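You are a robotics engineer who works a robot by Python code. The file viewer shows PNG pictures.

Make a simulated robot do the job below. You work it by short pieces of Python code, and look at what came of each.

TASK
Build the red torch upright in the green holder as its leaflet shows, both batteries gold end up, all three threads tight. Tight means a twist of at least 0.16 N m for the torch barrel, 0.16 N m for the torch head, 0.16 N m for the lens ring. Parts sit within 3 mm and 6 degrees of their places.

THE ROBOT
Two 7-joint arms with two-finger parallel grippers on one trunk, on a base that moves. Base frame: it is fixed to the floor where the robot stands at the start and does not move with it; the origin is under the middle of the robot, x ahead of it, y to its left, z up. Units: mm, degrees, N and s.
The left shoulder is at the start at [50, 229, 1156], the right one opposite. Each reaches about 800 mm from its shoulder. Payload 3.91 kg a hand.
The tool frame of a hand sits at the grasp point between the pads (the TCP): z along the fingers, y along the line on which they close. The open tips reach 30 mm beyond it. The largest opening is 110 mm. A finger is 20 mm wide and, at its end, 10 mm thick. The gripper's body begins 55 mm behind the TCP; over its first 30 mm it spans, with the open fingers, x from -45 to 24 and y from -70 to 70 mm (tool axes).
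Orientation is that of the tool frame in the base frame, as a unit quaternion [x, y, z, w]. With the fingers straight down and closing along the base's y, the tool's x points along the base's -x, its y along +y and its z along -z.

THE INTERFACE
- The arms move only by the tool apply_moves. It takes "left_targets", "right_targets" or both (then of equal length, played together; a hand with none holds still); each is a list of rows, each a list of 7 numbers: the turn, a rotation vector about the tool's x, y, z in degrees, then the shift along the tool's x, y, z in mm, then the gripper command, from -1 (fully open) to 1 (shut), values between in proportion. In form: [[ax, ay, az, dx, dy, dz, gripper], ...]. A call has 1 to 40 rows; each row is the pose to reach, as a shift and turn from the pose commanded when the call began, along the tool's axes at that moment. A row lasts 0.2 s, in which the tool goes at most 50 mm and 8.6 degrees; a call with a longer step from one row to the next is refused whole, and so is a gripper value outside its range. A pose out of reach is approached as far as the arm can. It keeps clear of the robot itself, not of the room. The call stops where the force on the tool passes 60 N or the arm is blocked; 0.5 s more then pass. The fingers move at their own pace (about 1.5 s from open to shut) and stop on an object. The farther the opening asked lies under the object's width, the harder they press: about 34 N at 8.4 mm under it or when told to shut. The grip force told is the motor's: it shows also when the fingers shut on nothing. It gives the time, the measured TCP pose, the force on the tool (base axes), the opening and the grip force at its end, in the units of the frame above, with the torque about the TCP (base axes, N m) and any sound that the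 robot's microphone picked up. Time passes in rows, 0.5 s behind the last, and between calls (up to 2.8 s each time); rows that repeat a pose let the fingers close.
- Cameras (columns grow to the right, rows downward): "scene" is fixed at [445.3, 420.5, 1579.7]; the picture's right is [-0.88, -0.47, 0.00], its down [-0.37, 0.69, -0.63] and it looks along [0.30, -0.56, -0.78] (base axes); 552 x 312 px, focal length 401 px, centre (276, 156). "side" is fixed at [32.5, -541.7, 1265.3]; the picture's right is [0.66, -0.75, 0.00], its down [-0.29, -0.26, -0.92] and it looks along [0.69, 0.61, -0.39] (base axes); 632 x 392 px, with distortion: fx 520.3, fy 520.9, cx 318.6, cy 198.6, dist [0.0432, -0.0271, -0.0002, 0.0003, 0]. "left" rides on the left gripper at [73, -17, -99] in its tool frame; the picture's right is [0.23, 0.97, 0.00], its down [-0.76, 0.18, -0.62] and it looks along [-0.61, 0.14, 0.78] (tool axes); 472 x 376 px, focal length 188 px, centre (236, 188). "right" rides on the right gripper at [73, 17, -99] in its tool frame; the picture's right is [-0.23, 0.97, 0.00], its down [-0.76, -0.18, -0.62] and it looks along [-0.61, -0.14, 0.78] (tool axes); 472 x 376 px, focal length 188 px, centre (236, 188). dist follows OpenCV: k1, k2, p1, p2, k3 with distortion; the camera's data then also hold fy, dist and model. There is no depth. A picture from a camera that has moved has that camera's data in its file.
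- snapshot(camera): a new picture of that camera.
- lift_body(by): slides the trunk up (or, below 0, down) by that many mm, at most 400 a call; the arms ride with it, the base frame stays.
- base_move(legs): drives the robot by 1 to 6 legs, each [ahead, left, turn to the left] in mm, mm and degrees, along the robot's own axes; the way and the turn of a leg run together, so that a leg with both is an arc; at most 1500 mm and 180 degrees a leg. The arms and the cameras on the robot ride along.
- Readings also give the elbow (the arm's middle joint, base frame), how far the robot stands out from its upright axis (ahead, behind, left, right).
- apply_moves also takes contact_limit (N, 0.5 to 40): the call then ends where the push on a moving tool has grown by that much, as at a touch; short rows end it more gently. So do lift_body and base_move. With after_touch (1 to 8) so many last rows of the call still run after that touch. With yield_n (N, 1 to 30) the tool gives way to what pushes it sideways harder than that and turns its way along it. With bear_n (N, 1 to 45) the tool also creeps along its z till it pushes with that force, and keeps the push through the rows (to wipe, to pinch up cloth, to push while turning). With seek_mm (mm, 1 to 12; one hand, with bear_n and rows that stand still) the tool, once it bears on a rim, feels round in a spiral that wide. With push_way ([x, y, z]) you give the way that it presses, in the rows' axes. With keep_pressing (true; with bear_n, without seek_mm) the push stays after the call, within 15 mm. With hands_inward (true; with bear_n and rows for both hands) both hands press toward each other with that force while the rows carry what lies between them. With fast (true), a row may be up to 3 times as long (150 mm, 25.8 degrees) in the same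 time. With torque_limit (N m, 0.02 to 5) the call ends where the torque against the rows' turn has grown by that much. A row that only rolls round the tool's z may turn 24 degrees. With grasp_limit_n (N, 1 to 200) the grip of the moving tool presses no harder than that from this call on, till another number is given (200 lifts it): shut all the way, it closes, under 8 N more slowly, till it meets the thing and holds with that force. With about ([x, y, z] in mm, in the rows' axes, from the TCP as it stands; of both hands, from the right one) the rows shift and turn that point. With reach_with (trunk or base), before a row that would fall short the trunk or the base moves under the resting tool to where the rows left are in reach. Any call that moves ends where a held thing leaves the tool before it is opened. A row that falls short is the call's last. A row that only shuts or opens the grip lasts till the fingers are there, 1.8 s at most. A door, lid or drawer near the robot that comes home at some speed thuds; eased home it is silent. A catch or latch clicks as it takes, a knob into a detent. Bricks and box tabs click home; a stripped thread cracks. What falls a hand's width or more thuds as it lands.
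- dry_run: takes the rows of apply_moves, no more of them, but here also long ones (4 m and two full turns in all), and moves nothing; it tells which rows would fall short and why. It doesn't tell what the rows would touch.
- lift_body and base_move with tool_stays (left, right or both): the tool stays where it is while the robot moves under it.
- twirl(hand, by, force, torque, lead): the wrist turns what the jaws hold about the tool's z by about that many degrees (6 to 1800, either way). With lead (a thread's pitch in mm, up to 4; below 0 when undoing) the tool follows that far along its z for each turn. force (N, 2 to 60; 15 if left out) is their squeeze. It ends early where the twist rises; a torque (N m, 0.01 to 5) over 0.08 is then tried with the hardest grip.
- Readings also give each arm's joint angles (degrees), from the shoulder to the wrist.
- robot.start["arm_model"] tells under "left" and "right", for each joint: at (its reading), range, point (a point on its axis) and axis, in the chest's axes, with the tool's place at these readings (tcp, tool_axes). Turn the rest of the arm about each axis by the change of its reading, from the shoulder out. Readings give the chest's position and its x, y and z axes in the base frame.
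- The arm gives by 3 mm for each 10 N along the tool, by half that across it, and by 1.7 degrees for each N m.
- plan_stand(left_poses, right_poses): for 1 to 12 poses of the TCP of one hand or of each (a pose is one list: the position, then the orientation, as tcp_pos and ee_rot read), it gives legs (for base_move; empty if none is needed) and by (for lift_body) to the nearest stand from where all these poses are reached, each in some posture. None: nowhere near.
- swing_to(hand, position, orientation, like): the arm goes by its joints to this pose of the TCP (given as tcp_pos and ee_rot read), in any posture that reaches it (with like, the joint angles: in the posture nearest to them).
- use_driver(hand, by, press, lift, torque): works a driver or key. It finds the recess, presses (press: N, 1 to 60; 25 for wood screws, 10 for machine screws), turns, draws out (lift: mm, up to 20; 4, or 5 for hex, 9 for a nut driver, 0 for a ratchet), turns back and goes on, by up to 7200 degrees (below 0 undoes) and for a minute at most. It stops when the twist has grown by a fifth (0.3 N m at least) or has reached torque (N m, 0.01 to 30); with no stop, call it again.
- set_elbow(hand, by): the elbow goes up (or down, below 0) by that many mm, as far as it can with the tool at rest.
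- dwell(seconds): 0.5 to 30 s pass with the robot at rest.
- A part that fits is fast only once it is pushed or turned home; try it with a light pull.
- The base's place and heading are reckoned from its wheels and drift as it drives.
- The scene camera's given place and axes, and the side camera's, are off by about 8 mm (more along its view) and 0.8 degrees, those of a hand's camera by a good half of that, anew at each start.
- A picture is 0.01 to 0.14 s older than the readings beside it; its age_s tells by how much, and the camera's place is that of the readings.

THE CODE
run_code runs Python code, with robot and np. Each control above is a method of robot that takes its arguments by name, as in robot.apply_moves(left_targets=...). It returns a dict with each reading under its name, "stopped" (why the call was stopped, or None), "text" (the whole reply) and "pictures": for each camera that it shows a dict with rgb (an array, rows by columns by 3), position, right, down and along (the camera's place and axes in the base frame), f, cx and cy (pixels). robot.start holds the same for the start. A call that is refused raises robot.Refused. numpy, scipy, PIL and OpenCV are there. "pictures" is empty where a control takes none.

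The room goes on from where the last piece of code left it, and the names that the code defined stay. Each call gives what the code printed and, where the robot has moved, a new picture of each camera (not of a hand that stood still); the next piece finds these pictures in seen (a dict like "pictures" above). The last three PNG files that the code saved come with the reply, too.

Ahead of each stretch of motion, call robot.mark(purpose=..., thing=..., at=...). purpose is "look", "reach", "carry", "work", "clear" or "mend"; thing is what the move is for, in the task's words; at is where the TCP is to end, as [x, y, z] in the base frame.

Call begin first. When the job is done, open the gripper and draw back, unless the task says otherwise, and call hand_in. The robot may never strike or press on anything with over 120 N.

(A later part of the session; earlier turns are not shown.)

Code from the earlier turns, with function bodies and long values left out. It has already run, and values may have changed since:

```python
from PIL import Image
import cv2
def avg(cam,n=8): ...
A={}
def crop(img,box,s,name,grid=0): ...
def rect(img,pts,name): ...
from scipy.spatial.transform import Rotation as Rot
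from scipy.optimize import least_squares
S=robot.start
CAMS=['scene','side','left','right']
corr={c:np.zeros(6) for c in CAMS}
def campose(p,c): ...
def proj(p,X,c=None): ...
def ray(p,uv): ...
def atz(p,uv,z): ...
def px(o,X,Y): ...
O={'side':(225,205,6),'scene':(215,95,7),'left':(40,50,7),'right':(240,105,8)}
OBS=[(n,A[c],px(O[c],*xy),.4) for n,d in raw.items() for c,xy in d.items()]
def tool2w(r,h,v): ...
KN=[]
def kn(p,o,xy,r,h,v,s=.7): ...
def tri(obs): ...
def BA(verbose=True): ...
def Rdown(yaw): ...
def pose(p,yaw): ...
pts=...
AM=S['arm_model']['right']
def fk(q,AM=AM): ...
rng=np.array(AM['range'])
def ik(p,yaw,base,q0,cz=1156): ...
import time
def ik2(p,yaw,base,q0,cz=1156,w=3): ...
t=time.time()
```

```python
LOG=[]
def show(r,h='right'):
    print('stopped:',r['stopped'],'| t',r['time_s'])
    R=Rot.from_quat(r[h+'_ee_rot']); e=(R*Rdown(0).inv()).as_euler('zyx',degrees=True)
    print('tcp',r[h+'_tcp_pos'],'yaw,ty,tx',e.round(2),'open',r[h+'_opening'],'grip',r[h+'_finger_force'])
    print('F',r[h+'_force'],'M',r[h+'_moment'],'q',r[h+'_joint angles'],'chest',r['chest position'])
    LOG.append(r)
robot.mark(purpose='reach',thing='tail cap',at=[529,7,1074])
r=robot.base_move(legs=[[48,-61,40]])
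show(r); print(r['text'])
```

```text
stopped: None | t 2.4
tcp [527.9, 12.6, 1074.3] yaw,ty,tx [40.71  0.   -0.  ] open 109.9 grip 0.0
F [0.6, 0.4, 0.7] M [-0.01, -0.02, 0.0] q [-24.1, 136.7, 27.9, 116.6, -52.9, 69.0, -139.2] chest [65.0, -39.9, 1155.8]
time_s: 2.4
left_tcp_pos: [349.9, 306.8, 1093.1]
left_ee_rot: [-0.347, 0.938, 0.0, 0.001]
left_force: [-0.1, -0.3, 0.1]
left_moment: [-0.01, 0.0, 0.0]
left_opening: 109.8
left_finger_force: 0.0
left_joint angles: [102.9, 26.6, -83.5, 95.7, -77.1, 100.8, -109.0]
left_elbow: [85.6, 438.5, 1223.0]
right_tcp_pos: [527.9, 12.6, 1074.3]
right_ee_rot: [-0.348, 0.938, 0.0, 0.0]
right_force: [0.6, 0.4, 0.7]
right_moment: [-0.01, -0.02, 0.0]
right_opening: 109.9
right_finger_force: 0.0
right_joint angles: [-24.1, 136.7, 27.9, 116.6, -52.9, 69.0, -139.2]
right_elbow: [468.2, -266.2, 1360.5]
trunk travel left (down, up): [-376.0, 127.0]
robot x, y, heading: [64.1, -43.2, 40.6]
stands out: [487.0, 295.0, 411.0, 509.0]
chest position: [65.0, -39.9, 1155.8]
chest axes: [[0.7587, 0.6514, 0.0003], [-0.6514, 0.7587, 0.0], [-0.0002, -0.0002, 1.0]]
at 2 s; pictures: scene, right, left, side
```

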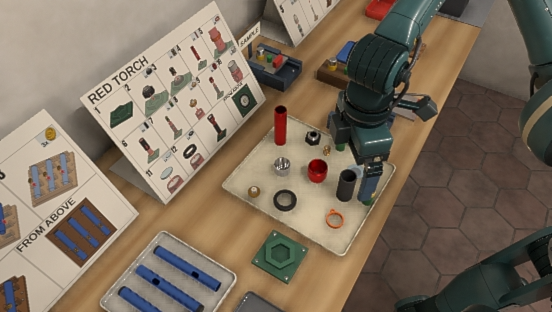

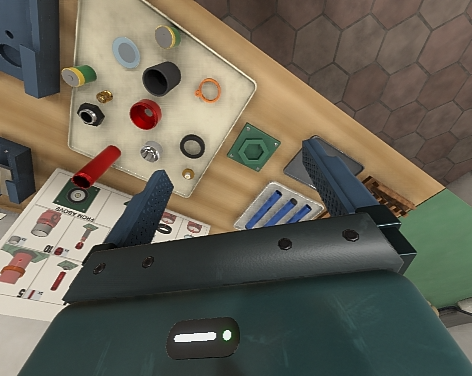

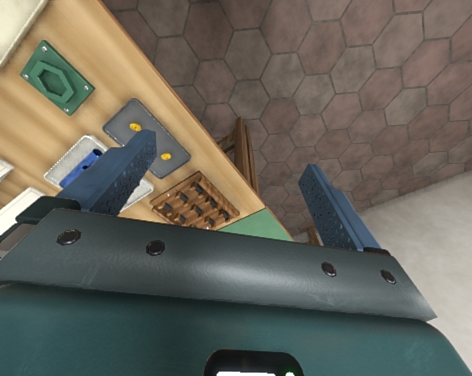

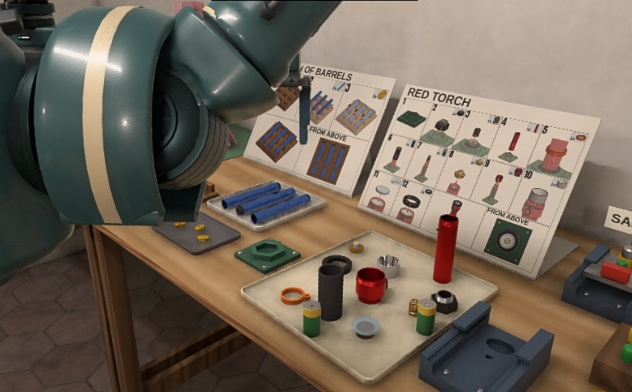

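```python
def grab(r,cams=('right','scene','side'),n=3):
    V={}
    for c in cams:
        p,_=avg(c,n); p['name']=c; p['r']=r; V[c]=p
    p=V['right']; R=Rot.from_quat(r['right_ee_rot'])
    print('cam in tool',R.inv().apply(p['position']-np.array(r['right_tcp_pos'])).round(2))
    return V
V1=grab(r)
R=Rot.from_quat(r['right_ee_rot']); p=V1['right']
print(p['position'],[R.inv().apply(p[k]).round(4) for k in ['right','down','along']])
crop(V1['right']['rgb'],(50,10,290,205),7,'a.png',10)
rect(V1['side']['rgb'],[[406,83.5],[601,118],[536,280],[357,207]],'b.png')
Image.fromarray(cv2.resize(V1['right']['rgb'][160:320,0:130][::-1,::-1],None,fx=7,fy=7,interpolation=cv2.INTER_CUBIC)).save('c.png')
```

```text
cam in tool [ 73.96  18.92 -99.8 ]
[ 459.5  -21.3 1174.1] [array([-0.2291,  0.9734,  0.001 ]), array([-0.7616, -0.1786, -0.6229]), array([-0.606 , -0.1435,  0.7823])]
at 2 s; pictures: a.png, b.png, c.png
```

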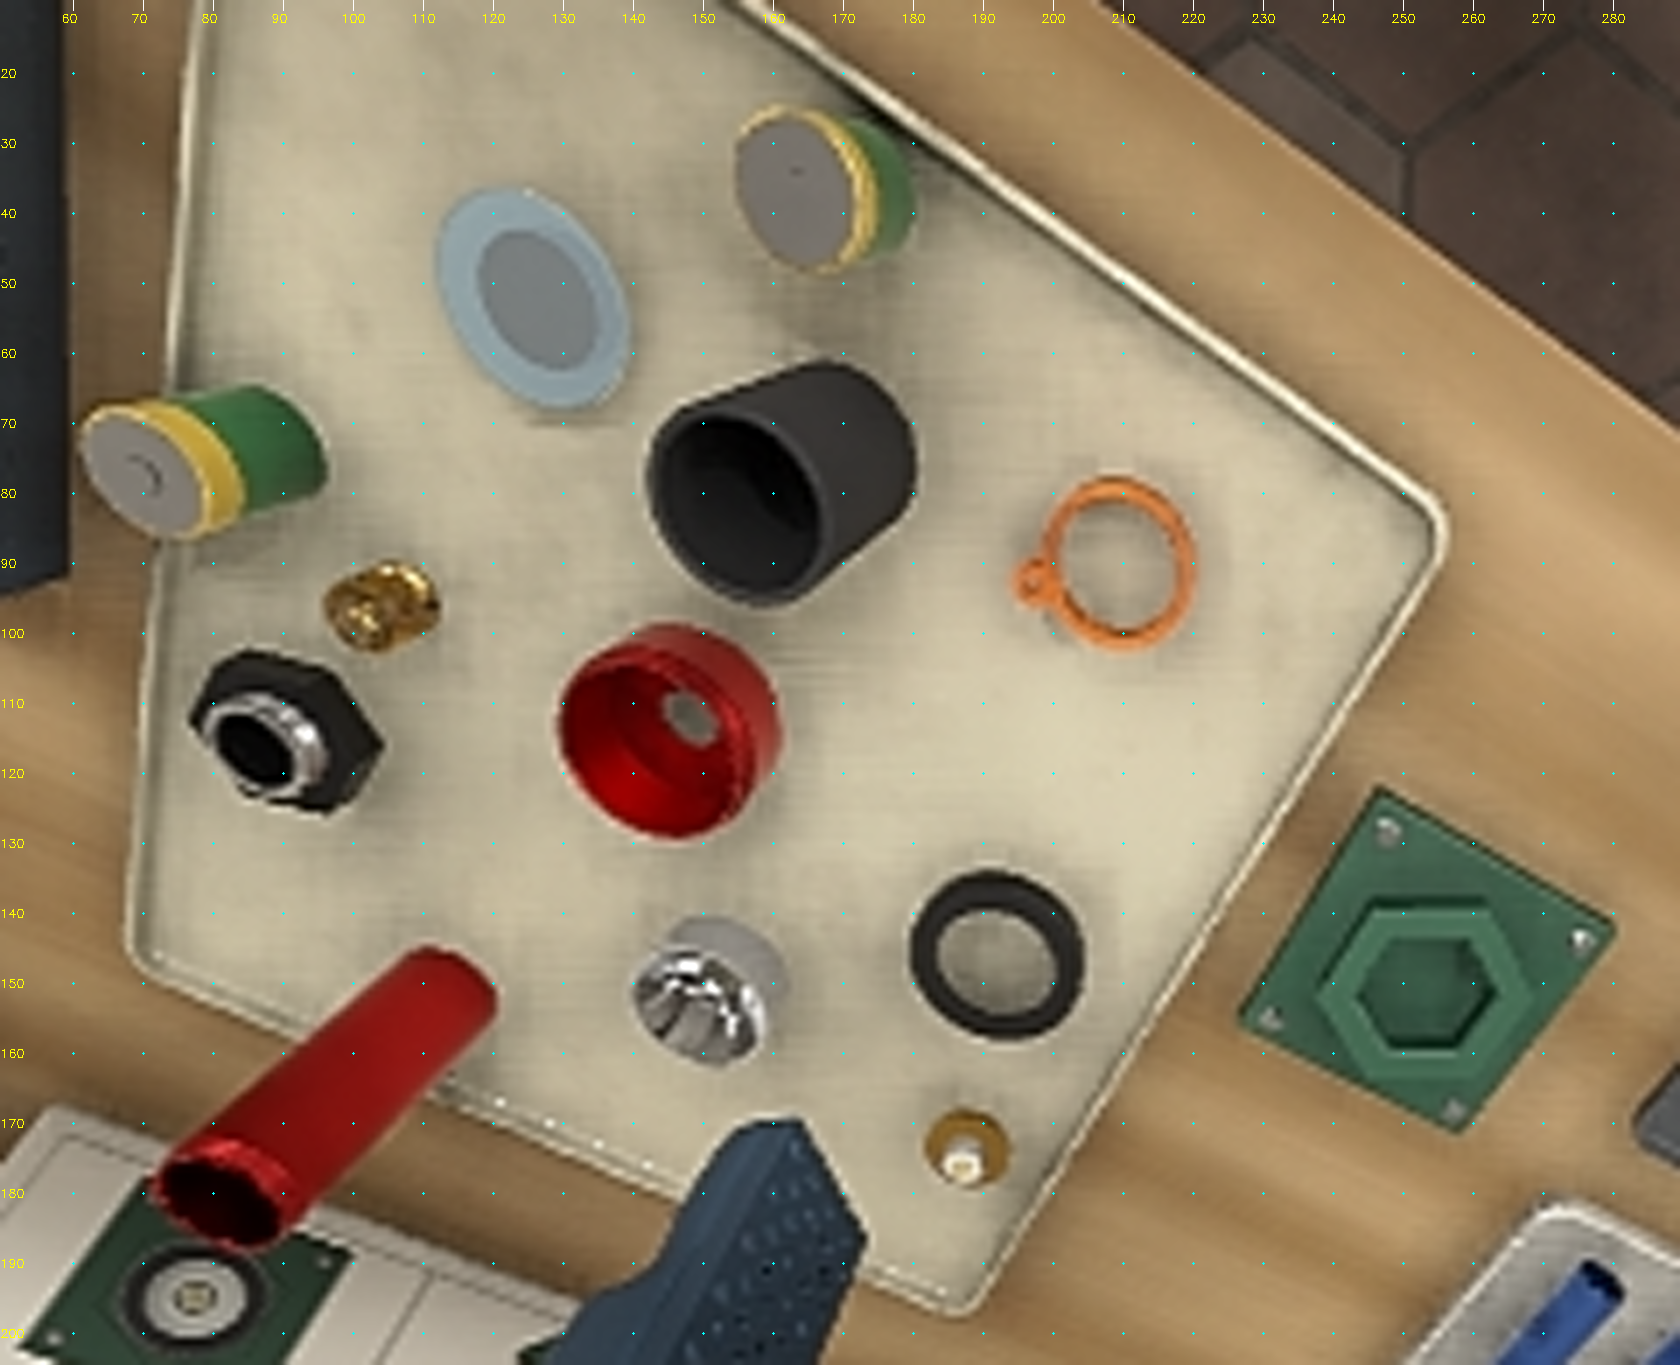

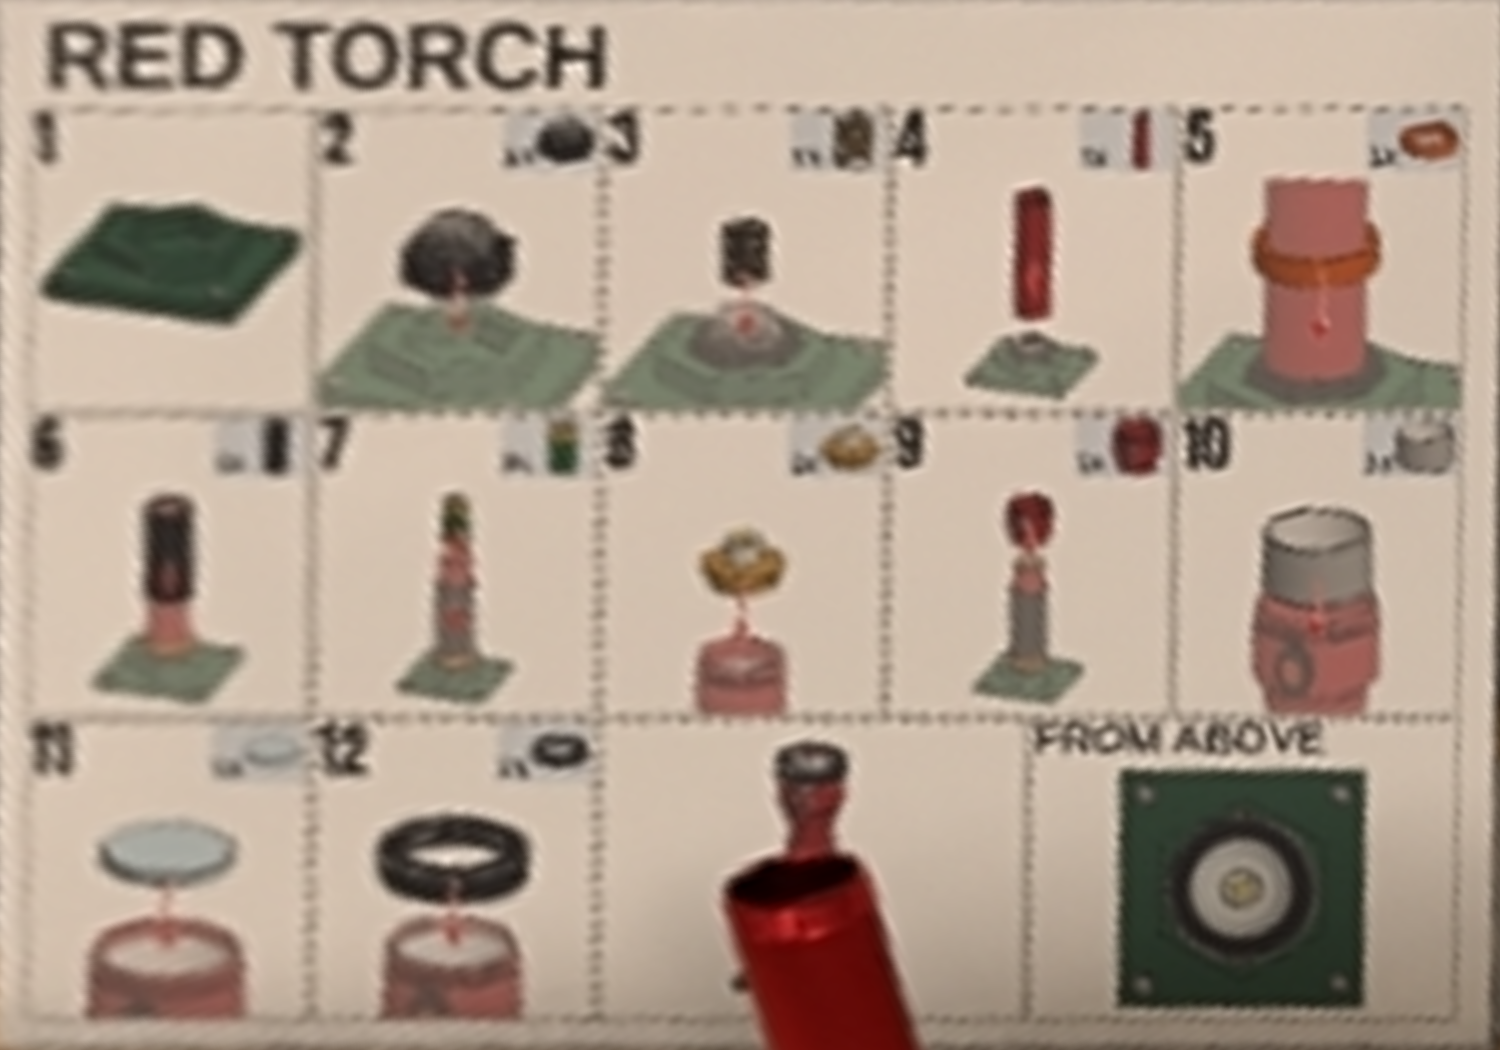

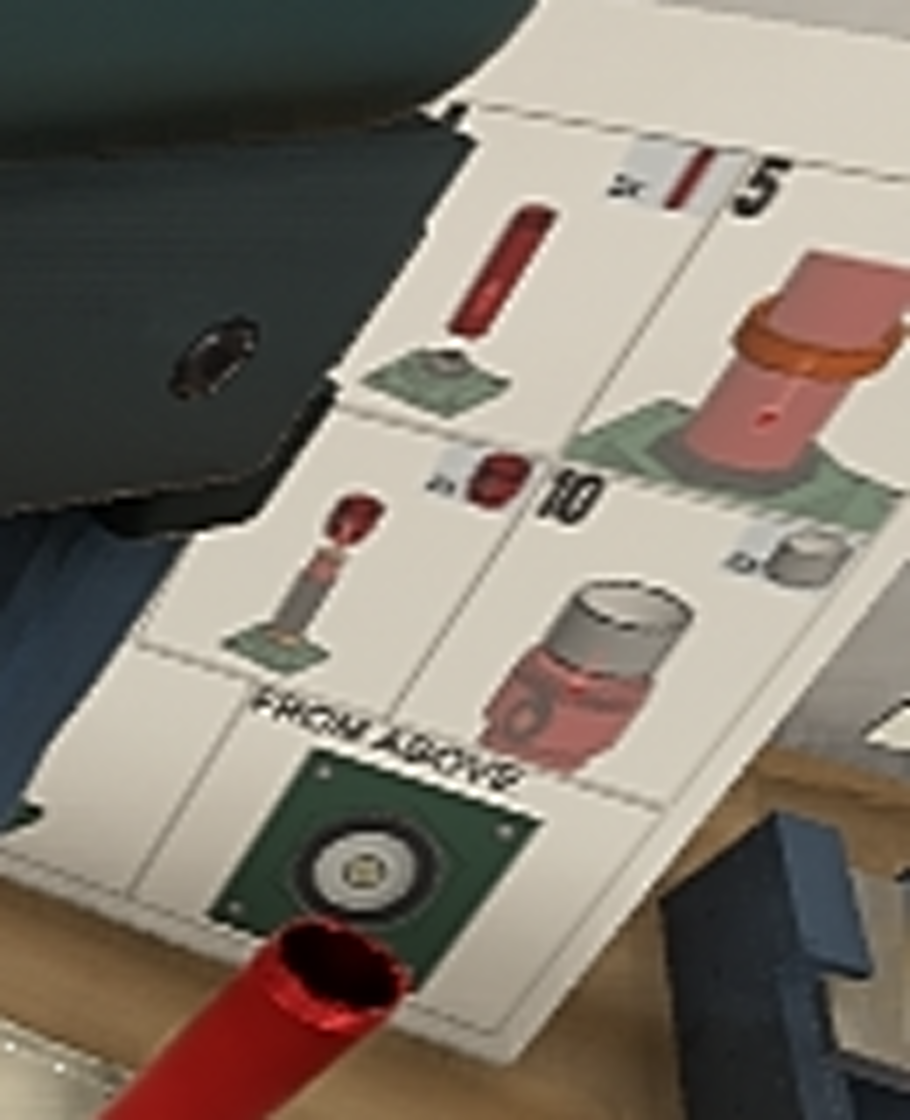

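```python
from scipy.ndimage import map_coordinates, gaussian_filter1d
PV=[];PI={};P0=[];PS=[]
def par(n,v=None,s=None):
    if n not in PI: PI[n]=len(PV);PV.append(float(v));P0.append(float(v));PS.append(float(s))
    elif v is not None: i=PI[n];PV[i]=P0[i]=float(v);PS[i]=float(s)
    return PI[n]
def g(*ns): 
    return PV[PI[ns[0]]] if len(ns)==1 else np.array([PV[PI[n]] for n in ns])
par('0',0,1e-4)
SH={}
def shape(n,prims):
    # prims: (nsides,r,ztop,hole)
    L=[];z0='0'
    for k,(ns,rr,z1,hole) in enumerate(prims):
        par(f'{n}.r{k}',rr,1.5);par(f'{n}.z{k}',z1,2.5)
        if hole: par(f'{n}.h{k}',hole,1.5)
        L.append((ns,f'{n}.r{k}',z0,f'{n}.z{k}',f'{n}.h{k}' if hole else None)); z0=f'{n}.z{k}'
    SH[n]=L
shape('holder',[(4,63,8,0),(6,36,19,24)])
shape('cap',[(6,22.5,16,0),(0,13.8,25,10)])
shape('barrel',[(0,16,118,13.5)])
shape('ring',[(0,20,7,16.6)])
shape('sleeve',[(0,19,79,16.6)])
shape('bat',[(0,12.6,48,0)])
shape('lamp',[(0,14.8,5,0),(0,6,19,0)])
shape('head',[(0,20.5,12,0),(0,24,44,21)])
shape('refl',[(0,20,25,0)])
shape('lens',[(0,21,3,0)])
shape('ped',[(0,14,12,0)])
shape('bez',[(0,27,11,19.5)])
shape('spring',[(0,8,24,0)])
INST={}
def inst(n,sh,x,y,z,yaw=0,frame='w',s=3,sz=2):
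    par(n+'.x',x,s);par(n+'.y',y,s);par(n+'.a',yaw,5)
    if not isinstance(z,str): par(n+'.z',z,sz); z=n+'.z'
    INST[n]=dict(sh=sh,z=z,frame=frame)
def ipos(n): return g(n+'.x',n+'.y',INST[n]['z'])
for c in ['scene','side','right']:
    for k in range(6):
        par(f'{c}.c{k}',0,([6,6,12,.6,.6,.6] if c!='right' else [3,3,6,.35,.35,.35])[k])
    par(c+'.f',0,.004)
par('fin.w',10,.3);par('fin.z',30,.3);par('fin.y',0,.4)
VIEWS=[]
def addview(p,insts,st=.5,sr=.04,fingers=True):
    k=len(VIEWS); v=dict(p=p,insts=list(insts),k=k,img=p['rgb'].astype(float),fingers=fingers,E=None)
    v['ci']=[PI[f"{p['name']}.c{i}"] for i in range(6)]+[PI[p['name']+'.f']]
    if p['name']=='right':
        v['ci']+=[par(f'v{k}.{i}',0,st if i<3 else sr) for i in range(6)]
    VIEWS.append(v); return v
_R=np.array([A['right'][k] for k in ['right','down','along']]).T; _R=Rdown(0).inv().as_matrix()@_R
RCT=np.array([[-.2272,.9738,0],[-.7615,-.1777,-.6233],[-.6070,-.1416,.7820]]).T; u_,_,vt_=np.linalg.svd(RCT); RCT=u_@vt_
TCT=np.array([72.8,17.0,-98.9])
def vcam(v,c=None,frame='w'):
    if c is None: c=np.array(PV)[v['ci']]
    p=v['p']; dR=Rot.from_rotvec(np.radians(c[3:6])).as_matrix()
    if p['name']=='right' and frame=='t': return TCT+RCT@c[:3],RCT@dR,c[6]
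    t,R=campose(p,c[:6])
    if p['name']=='right': t=t+c[7:10]; R=Rot.from_rotvec(np.radians(c[10:13])).as_matrix()@R
    elif frame=='t':
        r=p['r']; Rt=Rot.from_quat(r['right_ee_rot']).as_matrix(); t=Rt.T@(t-np.array(r['right_tcp_pos'])); R=Rt.T@R
    return t,R,c[6]
def vtool(v):
    if v['p']['name']!='right':
        r=v['p']['r']; return np.array(r['right_tcp_pos']),Rot.from_quat(r['right_ee_rot']).as_matrix()
    t,R,_=vcam(v); t2,R2,_=vcam(v,frame='t'); Rt=R@R2.T; return t-Rt@t2,Rt
def vproj(v,X,cam):
    p=v['p'];t,R,fs=cam; Y=(X-t)@R; x=Y[...,0]/Y[...,2]; y=Y[...,1]/Y[...,2]
    if 'dist' in p:
        k1,k2,p1,p2,k3=p['dist']; r2=x*x+y*y; k=1+k1*r2+k2*r2*r2
        x,y=x*k+2*p1*x*y+p2*(r2+2*x*x), y*k+p1*(r2+2*y*y)+2*p2*x*y
    return np.stack([(1+fs)*p['f']*x+p['cx'],(1+fs)*p.get('fy',p['f'])*y+p['cy']],-1)
def vatz(v,uv,z,frame='w'):
    t,R,fs=vcam(v,frame=frame);p=v['p']
    K=np.array([[p['f']*(1+fs),0,p['cx']],[0,p.get('fy',p['f'])*(1+fs),p['cy']],[0,0,1]])
    xy=cv2.undistortPoints(np.array([[uv]],float),K,np.array(p.get('dist',np.zeros(5))))[0,0]
    d=R@np.array([xy[0],xy[1],1]); return t+d*(z-t[2])/d[2]
# sample: ix,iy,iz,ia,ir,iz0,iz1 | ux,uy,t, ox,oy,oz
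def sX(I,U,P):
    a=np.radians(P[I[:,3]]); ux=U[:,0]*np.cos(a)-U[:,1]*np.sin(a); uy=U[:,0]*np.sin(a)+U[:,1]*np.cos(a); rr=P[I[:,4]]
    return np.stack([P[I[:,0]]+rr*ux,P[I[:,1]]+rr*uy,P[I[:,2]]+(1-U[:,2])*P[I[:,5]]+U[:,2]*P[I[:,6]]],1)+U[:,3:6],ux,uy,rr
def inside(v,Xw,Xt,pad,own):
    m=np.zeros(Xw.shape[:-1],bool)
    for n in v['insts']:
        i=INST[n]; Q=(Xw if i['frame']=='w' else Xt)-ipos(n); pd=-.15 if n==own else pad
        rho=np.hypot(Q[...,0],Q[...,1])
        if rho.min()>70: continue
        for ns,rn,z0,z1,hn in SH[i['sh']]:
            d=rho
            if ns:
                an=(np.arctan2(Q[...,1],Q[...,0])-np.radians(g(n+'.a')+(45 if ns==4 else 0)))%(2*np.pi/ns)-np.pi/ns; d=rho*np.cos(an)/np.cos(np.pi/ns)
            k=(d<g(rn)+pd)&(Q[...,2]>g(z0)+.15)&(Q[...,2]<g(z1)+min(pd,.3))
            if hn: k&=d>g(hn)-min(pd,0)
            m|=k
    r=v['p'].get('r')
    if r is not None:
        pd=-.3 if own=='fin' else 1.5
        o=r['right_opening']/2; ay=np.abs(Xt[...,1]); ax=np.abs(Xt[...,0]); z=Xt[...,2]
        if own!='fin':
            m|=(ax<10+pd)&(ay>o-.8)&(ay<o+10+pd)&(z<30+pd)&(z>-60)
            m|=(ax<11+pd)&(ay>o)&(ay<o+17+pd)&(z<4)&(z>-60)
        m|=(Xt[...,0]<26)&(Xt[...,0]>-46)&(ay<72)&(z<-53)&(z>-300)
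    return m
def samples(v,n,step=2.0):
    P=np.array(PV); rows=[]
    if n=='fin':
        frame='t'; cam=vcam(v,frame='t'); o=v['p']['r']['right_opening']/2; Z=PI['0']
        for sg in (-1,1):
            if sg*(cam[0][1]-sg*o)>-4: continue
            for x in np.arange(-7,7.1,2): rows.append([Z,Z,PI['fin.z'],Z,PI['fin.y'],Z,Z, 0,sg,0, x,sg*o,0, 1,0,0])
            for z in np.arange(-25,27,3.): rows.append([Z,Z,Z,Z,PI['fin.y'],Z,Z, 0,sg,0, -10,sg*o,z, 0,0,1])
    else:
        i=INST[n]; frame=i['frame']; cam=vcam(v,frame=frame); c=ipos(n); a=np.radians(g(n+'.a'))
        dep=(c-cam[0])@cam[1][:,2]
        if dep<30: return None
        mm=dep/v['p']['f']*step
        Rz=np.array([[np.cos(a),-np.sin(a)],[np.sin(a),np.cos(a)]]); cl=Rz.T@(cam[0]-c)[:2]
        b=[PI[n+'.x'],PI[n+'.y'],PI[i['z']],PI[n+'.a']]
        for ns,rn,z0,z1,hn in SH[i['sh']]:
            for nm,t in [(rn,1),(rn,0)]+([(hn,1)] if hn else [])+([(hn,0)] if i['sh']=='ring' else []):
                rr=g(nm); pts=[]
                if ns==0:
                    for th in np.linspace(0,2*np.pi,int(np.clip(2*np.pi*rr/mm,12,60)),endpoint=False): pts.append((np.array([np.cos(th),np.sin(th)]),np.array([-np.sin(th),np.cos(th)])))
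                else:
                    vs=[np.array([np.cos(th),np.sin(th)]) for th in np.arange(ns+1)*2*np.pi/ns+(np.pi/4 if ns==4 else 0)]
                    for p0,p1 in zip(vs,vs[1:]):
                        Ls=np.linalg.norm(p1-p0)
                        for s in np.linspace(.15,.85,int(np.clip(Ls*rr/mm*.8,2,16))): pts.append((p0+(p1-p0)*s,(p1-p0)/Ls))
                for u,tg in pts:
                    nrm=np.array([tg[1],-tg[0]]); front=nrm@(cl-u*rr)>0
                    if t==0 and (front!=(nm==rn)): continue
                    if t==1 and nm==rn and front and i['sh']!='holder': continue
                    if t==1 and nm==hn and not front and i['sh'] in('ring','bez'): continue
                    rows.append(b+[PI[nm],PI[z0],PI[z1],u[0],u[1],t,0,0,0,*(Rz@tg),0])
            if ns==0 and np.linalg.norm(cl)>g(rn)*1.2:
                for sg in (-1,1):
                    th=np.arctan2(cl[1],cl[0])+sg*np.arccos(g(rn)/np.linalg.norm(cl)); H=g(z1)-g(z0)
                    k=int(np.clip(H*np.linalg.norm(cl)/np.linalg.norm(cam[0]-c)/mm,0,20))
                    for t in (np.arange(k)+.5)/max(k,1)*.88: rows.append(b+[PI[rn],PI[z0],PI[z1],np.cos(th),np.sin(th),t,0,0,0,0,0,1])
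    if not rows: return None
    rows=np.array(rows,float); I=rows[:,:7].astype(int);U=rows[:,7:13];Tg=rows[:,13:]
    X=sX(I,U,P)[0]; uv=vproj(v,X,cam); d=vproj(v,X+.1*Tg,cam)-uv; d/=np.linalg.norm(d,axis=1)[:,None]+1e-12; nr=np.stack([d[:,1],-d[:,0]],1)
    D=cam[0]-X; Ld=np.linalg.norm(D,axis=1); D/=Ld[:,None]
    ss=np.concatenate([np.arange(1.5,30,1.5),np.arange(30,420,4.)]); ss=ss[ss<Ld.min()]
    Q=X[:,None]+D[:,None]*ss[None,:,None]; tt,Rt=vtool(v)
    Xw,Xt=(Q,(Q-tt)@Rt) if frame=='w' else (Q@Rt.T+tt,Q)
    h,w=v['img'].shape[:2]
    ok=~inside(v,Xw,Xt,.6,n).any(1)&(uv[:,0]>4)&(uv[:,0]<w-4)&(uv[:,1]>4)&(uv[:,1]<h-4)&((X-cam[0])@cam[1][:,2]>20)
    return dict(n=n,frame=frame,I=I[ok],U=U[ok],uv=uv[ok],nr=nr[ok]) if ok.any() else None
def measure(v,rg=2.0,thr=14):
    v['E']=[]
    for n in v['insts']+(['fin'] if v['fingers'] and v['p']['name']=='right' else []):
        if n in v.get('skip',()): continue
        e=samples(v,n)
        if e is None: continue
        s=np.arange(-rg-1,rg+1.01,.125); Q=e['uv'][:,None]+e['nr'][:,None]*s[None,:,None]-.5
        tg=np.stack([-e['nr'][:,1],e['nr'][:,0]],1)[:,None]
        pr=sum(np.stack([map_coordinates(v['img'][...,k],[(Q+tg*o)[...,1],(Q+tg*o)[...,0]],order=1,mode='nearest') for k in range(3)],-1) for o in (-.7,0,.7))/3
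        G=np.linalg.norm(gaussian_filter1d(pr,4,axis=1,order=1,mode='nearest'),axis=2)*8
        loc=np.zeros_like(G,bool); loc[:,1:-1]=(G[:,1:-1]>=G[:,2:])&(G[:,1:-1]>G[:,:-2]); loc&=(np.abs(s)<=rg)
        sc=G*loc*np.exp(-.5*(s/rg)**2); j=sc.argmax(1).clip(1,len(s)-2); ar=np.arange(len(j)); gm=G[ar,j]
        ok=(sc[ar,j]>0)&(gm>thr); off=s[j]+.125*.5*(G[ar,j-1]-G[ar,j+1])/(G[ar,j-1]-2*gm+G[ar,j+1]-1e-9)
        e['all']=e['uv']; e['m']=e['uv']+e['nr']*off[:,None]; e['w']=np.clip(gm/50,.35,1)/(.9 if INST.get(n,{}).get('sh')=='spring' else .45)
        for k in ['I','U','nr','m','w']: e[k]=e[k][ok]
        if ok.any(): v['E'].append(e)
def solve(its=3,views=None):
    global COV
    for it in range(its):
        P=np.array(PV);N=len(P); H=np.diag(1/np.array(PS)**2); b=(np.array(P0)-P)/np.array(PS)**2
        for v in VIEWS:
            if not v['E']: continue
            c=P[v['ci']]; rs=[]
            for fr in 'wt':
                Es=[e for e in v['E'] if e['frame']==fr]
                if not Es: continue
                I,U,nr,m,w=[np.concatenate([e[k] for e in Es]) for k in ['I','U','nr','m','w']]
                X,ux,uy,rr=sX(I,U,P); cam=vcam(v,c,fr); f=lambda X,cam:((vproj(v,X,cam)-m)*nr).sum(1)
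                r0=f(X,cam); rs.append(r0); cols=np.unique(np.concatenate([I.ravel(),v['ci']])); mp=np.zeros(N,int); mp[cols]=np.arange(len(cols))
                J=np.zeros((len(r0),len(cols))); ar=np.arange(len(r0))
                gx,gy,gz=[(f(X+.01*np.eye(3)[k],cam)-r0)/.01 for k in range(3)]
                for k,val in enumerate([gx,gy,gz,np.radians(1)*rr*(-uy*gx+ux*gy),gx*ux+gy*uy,gz*(1-U[:,2]),gz*U[:,2]]): np.add.at(J,(ar,mp[I[:,k]]),val)
                for k,ci in enumerate(v['ci']):
                    c2=c.copy();c2[k]+=1e-4; J[:,mp[ci]]+=(f(X,vcam(v,c2,fr))-r0)/1e-4
                W=w**2/(1+(r0/v.get('cs',.5))**2)
                H[np.ix_(cols,cols)]+=J.T@(J*W[:,None]); b[cols]-=J.T@(W*r0)
            v['mad']=np.median(np.abs(np.concatenate(rs)))
        PV[:]=list(P+np.linalg.solve(H,b))
    COV=np.linalg.inv(H)
def sd(n): return np.sqrt(COV[PI[n],PI[n]])
def fit(views,rgs=(3,2,1.5,1.2)):
    for rg in rgs:
        for v in views: v['cs']=max(.5,rg/2.5); measure(v,rg)
        solve(2)
def overlay(v,name,box=None,s=None,only=None):
    if box is None:
        a=np.concatenate([e['all'] for e in v['E'] if (only is None and e['n']!='fin') or (only and e['n'] in only)]); h,w=v['img'].shape[:2]
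        box=(max(0,int(a[:,0].min()-12)),max(0,int(a[:,1].min()-12)),min(w,int(a[:,0].max()+12)),min(h,int(a[:,1].max()+12)))
    x0,y0,x1,y1=box; s=s or int(np.clip(1200/max(x1-x0,y1-y0),2,10))
    im=cv2.resize(v['p']['rgb'][y0:y1,x0:x1],None,fx=s,fy=s,interpolation=cv2.INTER_CUBIC)
    for n in v['insts']+(['fin'] if v['p']['name']=='right' else []):
        e=samples(v,n)
        if e is None: continue
        for q in e['uv']: cv2.circle(im,(int(round((q[0]-x0)*s-.5)),int(round((q[1]-y0)*s-.5))),1,(0,255,255),-1)
    Image.fromarray(im).save(name)
# coarse start from hand-picked points
o1=(50,10,7)
for n,xy in dict(S1=(1582,940),S2=(1387,831),S3=(1270,1018),S4=(1455,1111),b1=(797,190),b2=(141,476),lens=(534,300),ring=(1120,565),lamp=(962,1166),sleeve=(737,511),cap=(251,752),barrel=(220,1203),head=(650,751),refl=(697,1009),bez=(997,956)).items(): OBS.append((n,V1['right'],px(o1,*xy),.4))
X=BA()
```

```text
scene [-7.6  -4.44 -9.99 -0.97 -0.34 -0.89]
side [  5.66 -11.45 -15.45  -1.14  -0.27  -0.13]
left [-0.11  1.08 10.96  0.55  0.92 -0.04]
right [ 1.17 -3.29 -5.39  0.54  0.17 -0.53]
S1 [579.8 139.8 777.7] [2.1 1.5 2.5]
S2 [576.6  66.5 778. ] [2.  1.3 2.3]
S3 [650.8  63.3 776.8] [2.4 1.4 2.4]
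S4 [654.3 136.3 776.9] [2.6 1.6 2.6]
b1 [ 501.6 -119.6  822.4] [1.5 1.  1.6]
b2 [ 623.9 -242.6  819. ] [2.2 1.6 1.8]
lens [ 555.3 -180.   786.3] [1.8 1.3 1.8]
ring [546.  -34.8 777.1] [1.8 1.1 2.1]
lamp [749.4 -10.3 786.7] [3.  1.6 2.4]
sleeve [ 556.6 -109.5  852.5] [1.5 1.1 1.5]
cap [ 697.6 -233.1  793.4] [2.9 1.8 2.1]
barrel [ 778.2 -185.9  886.7] [3.2 1.8 1.9]
head [ 638.  -127.5  813.9] [2.1 1.4 1.9]
refl [ 724.  -104.8  793.1] [3.  1.6 2.3]
bez [672.2 -25.7 775.4] [2.5 1.4 2.3]
C1 [572.4 148.  776.8] [2.1 1.5 2.6]
C2 [568.4  57.4 775.1] [1.9 1.2 2.3]
C3 [659.7  54.5 774.6] [2.5 1.4 2.4]
C4 [662.9 144.4 775.6] [2.6 1.7 2.7]
rms 1.4376053462819587 6.279763987828834
at 2 s; pictures: none, as the robot has not moved
```

```python
names=list(dict.fromkeys(o[0] for o in OBS))
sig={'scene':[6,6,12,.6,.6,.6],'side':[6,6,12,.6,.6,.6],'left':[3,3,7,.35,.35,.35],'right':[3,3,7,.35,.35,.35]}
def Tn(X,d): return Rot.from_euler('z',d[2],degrees=True).apply(X)+[d[0],d[1],0]
def res(x):
    C={c:x[6*i:6*i+6] for i,c in enumerate(CAMS)}; d=x[24:27]; X=dict(zip(names,x[27:].reshape(-1,3)))
    r=[(proj(p,Tn(X[n],d) if 'r' in p else X[n],C[p['name']])-uv)/s for n,p,uv,s in OBS]
    r+=[(proj(p,Xk,C[p['name']])-uv)/s for p,uv,Xk,s in KN]
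    r+=[C[c]/sig[c] for c in CAMS]+[d/[5,5,1.5]]
    return np.concatenate(r)
so=least_squares(res,np.concatenate([corr[c] for c in CAMS]+[np.zeros(3)]+[X[n] for n in names]),loss='soft_l1')
for i,c in enumerate(CAMS): corr[c]=so.x[6*i:6*i+6]; print(c,corr[c].round(2))
dr=so.x[24:27]; print(dr,np.sqrt(np.mean(so.fun**2)))
X={n:Tn(x,dr) for n,x in zip(names,so.x[27:].reshape(-1,3))}
for n in X: print(n,X[n].round(1))
def moved(p):
    p=dict(p); p['position']=Tn(p['position'],dr)
    for k in ['right','down','along']: p[k]=Tn(p[k],[0,0,dr[2]])
    return p
```

```text
scene [-5.32 -1.69  1.86 -0.33 -0.02 -0.03]
side [ 0.74 -2.9  -5.77 -0.28  0.12 -0.5 ]
left [ 2.91 -0.23 10.96 -0.09 -0.31  0.13]
right [ 1.31 -4.88 -4.36 -0.09  0.27 -0.18]
[-2.67892319 -3.62883738  1.25819316] 0.6393065241090053
S1 [575.  141.8 787.9]
S2 [573.1  69.7 787.9]
S3 [645.2  67.1 788.5]
S4 [647.8 139.  789. ]
b1 [ 501.2 -114.   829.7]
b2 [ 620.7 -233.3  830.1]
lens [ 554.2 -172.6  796.2]
ring [544.3 -30.1 786.6]
lamp [741.2  -4.2 800.3]
sleeve [ 554.4 -103.8  860.6]
cap [ 692.8 -222.7  806.4]
barrel [ 766.5 -177.   899.3]
head [ 633.4 -120.8  825. ]
refl [716.8 -97.4 806.6]
bez [666.6 -20.2 787.8]
C1 [567.3 149.8 786.8]
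C2 [564.6  60.7 785.1]
C3 [653.5  58.8 786.6]
C4 [655.7 147.1 787.6]
at 2 s; pictures: none, as the robot has not moved
```

```python
for c in ['scene','side','right']:
    for k in range(6): PV[PI[f'{c}.c{k}']]=corr[c][k]
par('tray',781.5,5)
hc=np.mean([X[k] for k in ['S1','S2','S3','S4']],0)
inst('H','holder',hc[0],hc[1],779,-2.1,s=5,sz=5)
sp=Tn(np.array([640.3,-209.4,805]),dr); X['spring']=sp
for n,sh in dict(cap='cap',spring='spring',barrel='barrel',ring='ring',sleeve='sleeve',b1='bat',b2='bat',lamp='lamp',head='head',refl='refl',bez='bez').items():
    inst(n+'0',sh,X[n][0],X[n][1],'tray',41 if n=='cap' else 0,s=8)
inst('ped0','ped',*X['lens'][:2],'tray',s=8); inst('lens0','lens',*X['lens'][:2],793.5,s=8,sz=5)
CUR=list(INST)
v0=addview(moved(dict(A['right'],r=S)),CUR,st=3,sr=.3); PS[PI['v0.2']]=.5;PS[PI['v0.3']]=PS[PI['v0.4']]=.04
v1=addview(V1['right'],CUR); vs=addview(moved(A['scene']),CUR); vd=addview(moved({k:x for k,x in V1['side'].items() if k!='r'}),CUR)
t=time.time(); fit(VIEWS,(2,1.5,1.2,1.2)); print(time.time()-t)
def report(ins=None):
    print('cam',g(*[f'right.c{k}' for k in range(6)]).round(2),[round(sd(f'right.c{k}'),2) for k in range(6)],'f',round(g('right.f'),4),'fin',g('fin.y','fin.z').round(2),'tray',round(g('tray'),2),round(sd('tray'),2))
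    for n in ins or CUR:
        sh=INST[n]['sh']; print(n,ipos(n).round(2),'sd',round(sd(n+'.x'),2),round(sd(n+'.y'),2),round(sd(INST[n]['z']),2),'a',round(g(n+'.a'),1),{k.split('.')[1]:round(float(g(k)),2) for k in PI if k.startswith(sh+'.')})
report(); print([round(v['mad'],2) for v in VIEWS])
overlay(v1,'a.png');overlay(vd,'b.png');overlay(vs,'c.png')
```

```text
Traceback (most recent call last):
  File "code12", line 192, in fit
    for v in views: v['cs']=max(.5,rg/2.5); measure(v,rg)
                                            ~~~~~~~^^^^^^
  File "code12", line 154, in measure
    e=samples(v,n)
  File "code12", line 145, in samples
    Q=X[:,None]+D[:,None]*ss[None,:,None]; tt,Rt=vtool(v)
                                                 ~~~~~^^^
  File "code12", line 65, in vtool
    r=v['p']['r']; return np.array(r['right_tcp_pos']),Rot.from_quat(r['right_ee_rot']).as_matrix()
      ~~~~~~^^^^^
KeyError: 'r'
at 2 s; pictures: none, as the robot has not moved
```

```python
def vtool(v):
    if v['p']['name']!='right':
        r=v['p'].get('r',S); return np.array(r['right_tcp_pos']),Rot.from_quat(r['right_ee_rot']).as_matrix()
    t,R,_=vcam(v); t2,R2,_=vcam(v,frame='t'); Rt=R@R2.T; return t-Rt@t2,Rt
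t=time.time(); fit(VIEWS,(2,1.5,1.2,1.2)); print(time.time()-t)
def report(ins=None):
    print('cam',g(*[f'right.c{k}' for k in range(6)]).round(2),[float(round(sd(f'right.c{k}'),2)) for k in range(6)],'f',round(g('right.f'),4),'fin',g('fin.y','fin.z').round(2),'tray',round(g('tray'),2),round(sd('tray'),2))
    for n in ins or CUR:
        sh=INST[n]['sh']; print(n,ipos(n).round(2),'sd',round(sd(n+'.x'),2),round(sd(n+'.y'),2),round(sd(INST[n]['z']),2),'a',round(g(n+'.a'),1),{k.split('.')[1]:round(float(g(k)),2) for k in PI if k.startswith(sh+'.')})
report(); print([round(v['mad'],2) for v in VIEWS])
overlay(v1,'a.png');overlay(vd,'b.png');overlay(vs,'c.png')
```

```text
0.8246183395385742
cam [ 2.68 -4.33 -4.48 -0.23  0.13 -0.06] [0.31, 0.3, 1.12, 0.08, 0.1, 0.08] f 0.0008 fin [ 0.05 30.  ] tray 781.81 1.8
H [612.31 105.89 779.22] sd 1.04 0.88 1.83 a -2.2 {'r0': 63.96, 'z0': 7.47, 'r1': 34.16, 'z1': 18.81, 'h1': 22.73}
cap0 [ 694.69 -221.62  781.81] sd 1.28 1.16 1.8 a 42.1 {'r0': 21.53, 'z0': 15.17, 'r1': 12.97, 'z1': 23.25, 'h1': 9.92}
spring0 [ 644.34 -198.48  781.81] sd 1.2 1.1 1.8 a 0.0 {'r0': 8.47, 'z0': 23.08}
barrel0 [ 767.49 -176.41  781.81] sd 1.51 1.07 1.8 a -0.0 {'r0': 15.28, 'z0': 116.9, 'h0': 14.11}
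ring0 [545.53 -28.74 781.81] sd 0.83 0.64 1.8 a -0.0 {'r0': 19.98, 'z0': 5.49, 'h0': 16.56}
sleeve0 [ 554.59 -102.36  781.81] sd 0.83 0.71 1.8 a -0.0 {'r0': 18.95, 'z0': 79.98, 'h0': 17.54}
b10 [ 501.57 -112.8   781.81] sd 0.79 0.75 1.8 a -0.0 {'r0': 12.6, 'z0': 47.95}
b20 [ 621.04 -232.35  781.81] sd 1.06 1.15 1.8 a 0.0 {'r0': 12.6, 'z0': 47.95}
lamp0 [744.24  -3.57 781.81] sd 1.45 0.82 1.8 a -0.0 {'r0': 13.51, 'z0': 7.94, 'r1': 5.88, 'z1': 17.9}
head0 [ 634.19 -119.51  781.81] sd 1.04 0.8 1.8 a 0.0 {'r0': 19.64, 'z0': 8.09, 'r1': 22.92, 'z1': 42.79, 'h1': 22.48}
refl0 [718.34 -96.36 781.81] sd 1.35 0.85 1.8 a 0.0 {'r0': 19.97, 'z0': 24.04}
bez0 [668.55 -18.69 781.81] sd 1.16 0.71 1.8 a 0.0 {'r0': 26.79, 'z0': 11.34, 'h0': 18.6}
ped0 [ 554.58 -171.82  781.81] sd 1.12 1.05 1.8 a 0.0 {'r0': 13.99, 'z0': 12.0}
lens0 [ 554.63 -171.59  793.92] sd 0.93 0.96 1.8 a 0.0 {'r0': 20.91, 'z0': 3.63}
[np.float64(0.15), np.float64(0.17), np.float64(0.19), np.float64(0.17)]
at 2 s; pictures: a.png, b.png, c.png
```

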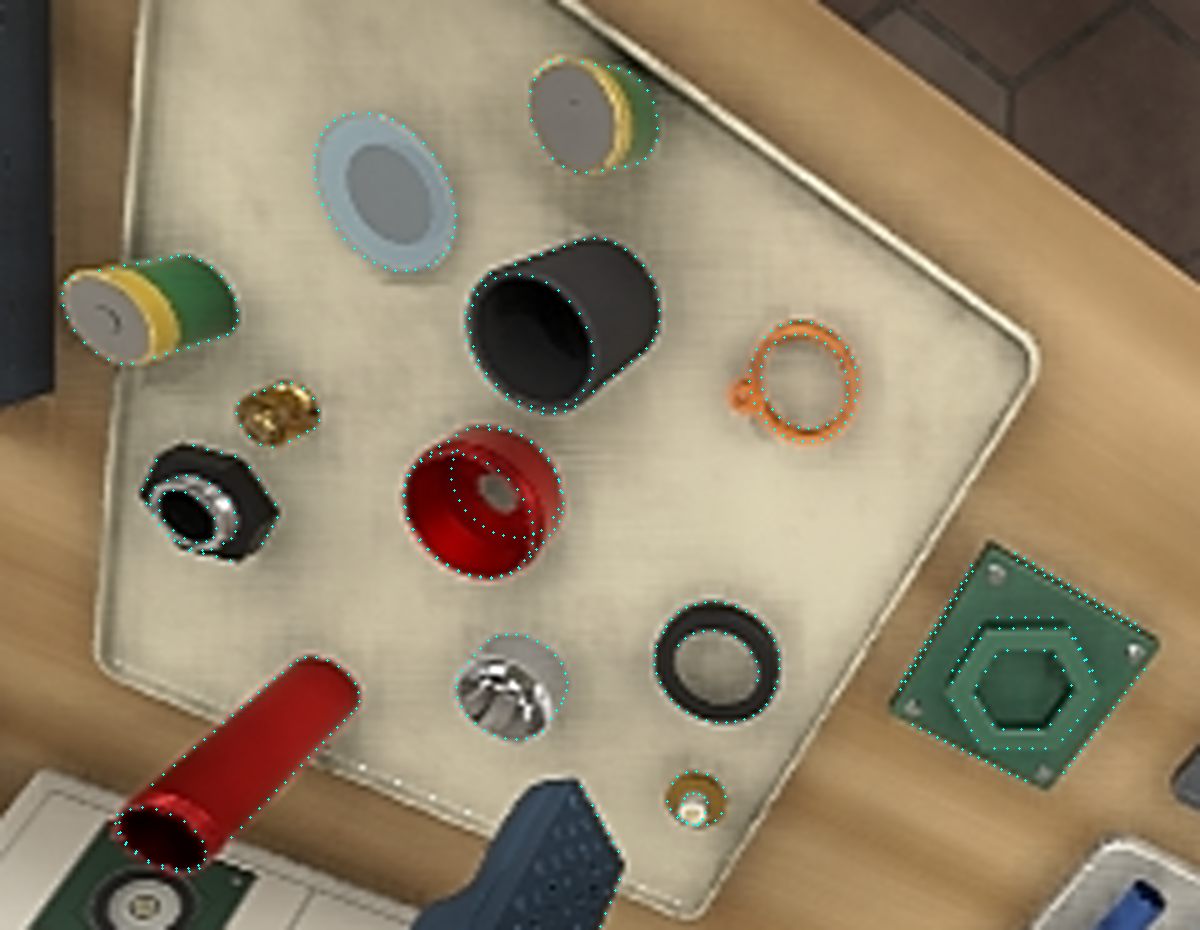

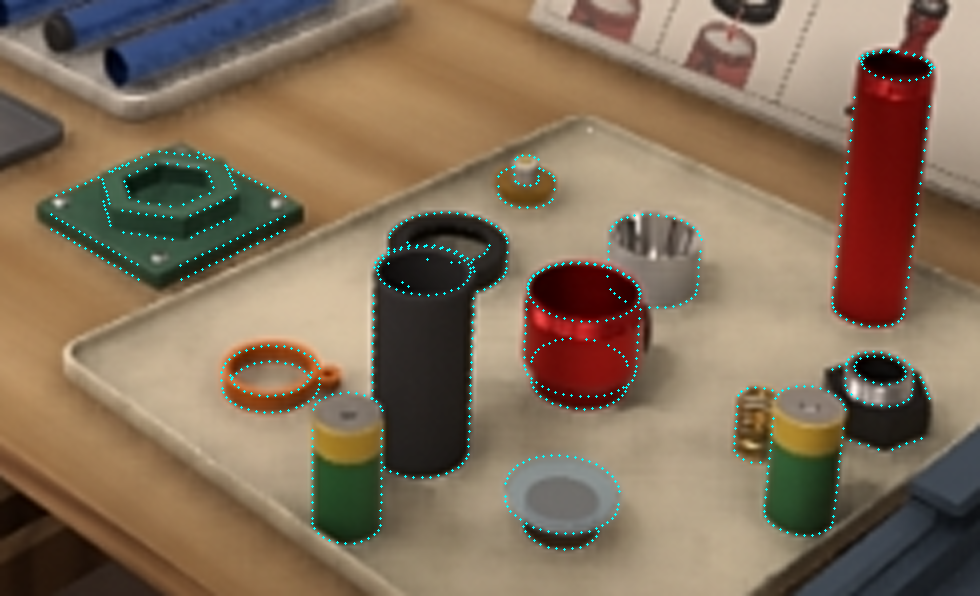

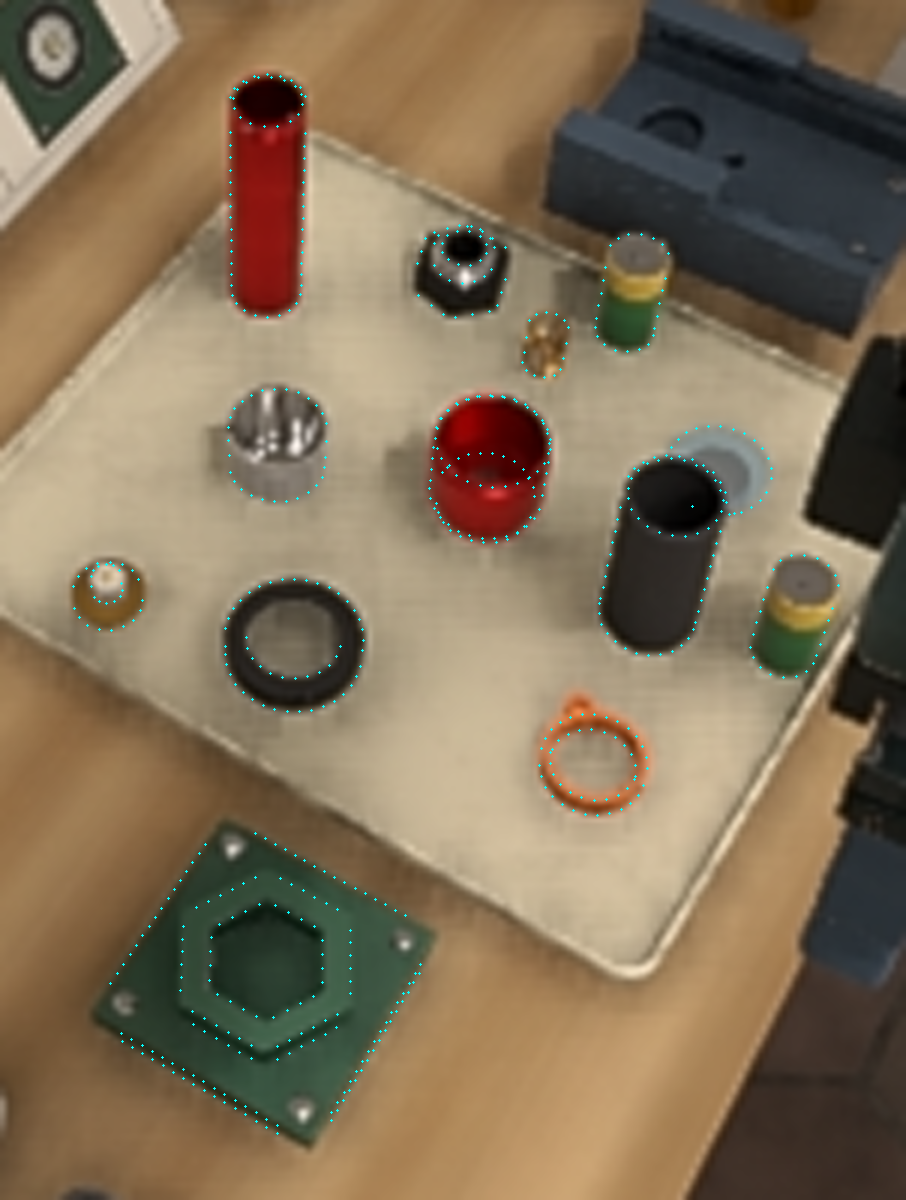

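```python
from scipy.spatial.transform import Slerp
ST={}
def setpose(v):
    t,R=vtool(v); ST['p']=t; ST['R']=Rot.from_matrix(R)
    print('pose',t.round(2),(ST['R']*Rdown(0).inv()).as_euler('zyx',degrees=True).round(2),'minus reading',(t-v['p']['r']['right_tcp_pos']).round(2),'view off',np.array(PV)[v['ci'][7:]].round(2),'mad',round(v.get('mad',0),2))
def gcmd(op): return float(np.clip(1-op/55.,-1,1))
ST['g']=-1.
setpose(v1)
def curve(W,rad):
    W=[np.array(w,float) for w in W]; out=[W[0]]
    for i in range(1,len(W)-1):
        a,b,c=W[i-1],W[i],W[i+1]; la=np.linalg.norm(b-a); lc=np.linalg.norm(c-b); rd=rad[i-1] if hasattr(rad,'__len__') else rad
        p0=b+(a-b)/la*min(rd,la*(1 if i==1 else .5)); p1=b+(c-b)/lc*min(rd,lc*(1 if i==len(W)-2 else .5))
        out+=[(1-t)**2*p0+2*t*(1-t)*b+t*t*p1 for t in np.linspace(0,1,20)]
    out.append(W[-1]); out=np.array(out); s=np.r_[0,np.cumsum(np.linalg.norm(np.diff(out,axis=0),axis=1)+1e-9)]
    return out,s
def plan(W,yaw=None,op=None,rad=40,vmax=42,turn=(0,1),nmin=2,gspan=(0,.6),R1=None):
    C,s=curve([ST['p']]+list(W),rad); R0=ST['R']
    if R1 is None: R1=R0 if yaw is None else Rdown(yaw)
    rv=(R0.inv()*R1).as_rotvec(degrees=True); g0=ST['g']; g1=g0 if op is None else gcmd(op)
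    for n in range(nmin,41):
        t=(np.arange(n)+.5)/n; vv=np.minimum(1,np.minimum(t/.25,(1-t)/.35)); u=np.cumsum(vv)/vv.sum()
        Pp=np.stack([np.interp(u*s[-1],s,C[:,k]) for k in range(3)],1); w=np.clip((u-turn[0])/(turn[1]-turn[0]),0,1)
        if np.diff(np.r_[0,u]).max()*s[-1]<=vmax and np.diff(np.r_[0,w]).max()*np.linalg.norm(rv)<=8.3: break
    return [[*map(float,rv*w[i]),*map(float,R0.inv().apply(Pp[i]-ST['p'])),g1 if u[i]>=gspan[0] else g0] for i in range(n)],Pp,R1,g1
def run(pl,**kw):
    rows,Pp,R1,g1=pl; r=robot.apply_moves(right_targets=rows,**kw); ST['g']=g1
    if r['stopped'] or 'bear_n' in kw or 'yield_n' in kw: ST['p']=np.array(r['right_tcp_pos']);ST['R']=Rot.from_quat(r['right_ee_rot'])
    else: ST['p']=Pp[-1];ST['R']=R1
    print(len(rows),'rows; aim',Pp[-1].round(2)); show(r)
    ex=[l for l in r['text'].split('\n') if not l.startswith(('left_','right_','time_s','trunk','robot x','stands','chest'))]
    if ex: print(ex)
    return r
c=ipos('cap0')
pl=plan([(c[0],c[1],990),(c[0],c[1],865)],yaw=5,op=50,rad=70,turn=(0,.7))
print(pl[1].round(0))
print(robot.dry_run(right_targets=pl[0])['text'])
def rel(p,yaw): return [*map(float,(ST['R'].inv()*Rdown(yaw)).as_rotvec(degrees=True)),*map(float,ST['R'].inv().apply(np.array(p)-ST['p'])),0]
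print(robot.dry_run(right_targets=pl[0]+[rel((c[0],c[1],828),5),rel((c[0],c[1],930),5),rel((612,106,920),21),rel((612,106,833),21)])['text'])
```

```text
pose [ 525.81   12.96 1075.08] [ 4.061e+01 -2.000e-02 -7.000e-02] minus reading [-2.09  0.36  0.78] view off [-0.06 -0.11 -0.11  0.   -0.02  0.01] mad 0.17
[[ 529.    8. 1073.]
 [ 539.   -6. 1068.]
 [ 556.  -29. 1060.]
 [ 579.  -61. 1048.]
 [ 602.  -93. 1037.]
 [ 625. -125. 1025.]
 [ 649. -158. 1013.]
 [ 671. -189.  998.]
 [ 688. -212.  969.]
 [ 694. -221.  933.]
 [ 695. -222.  903.]
 [ 695. -222.  882.]
 [ 695. -222.  869.]
 [ 695. -222.  865.]]
every row is in reach
right hand would fall short: row 18 (row 18: joint 1, 2 at its end (1 is at the shoulder); short by 64.0 mm and 0.0 degrees; another posture of the arm reaches the last pose; with reach_with the robot looks for a place from which the rows are in reach)
at 2 s; pictures: scene, side
```

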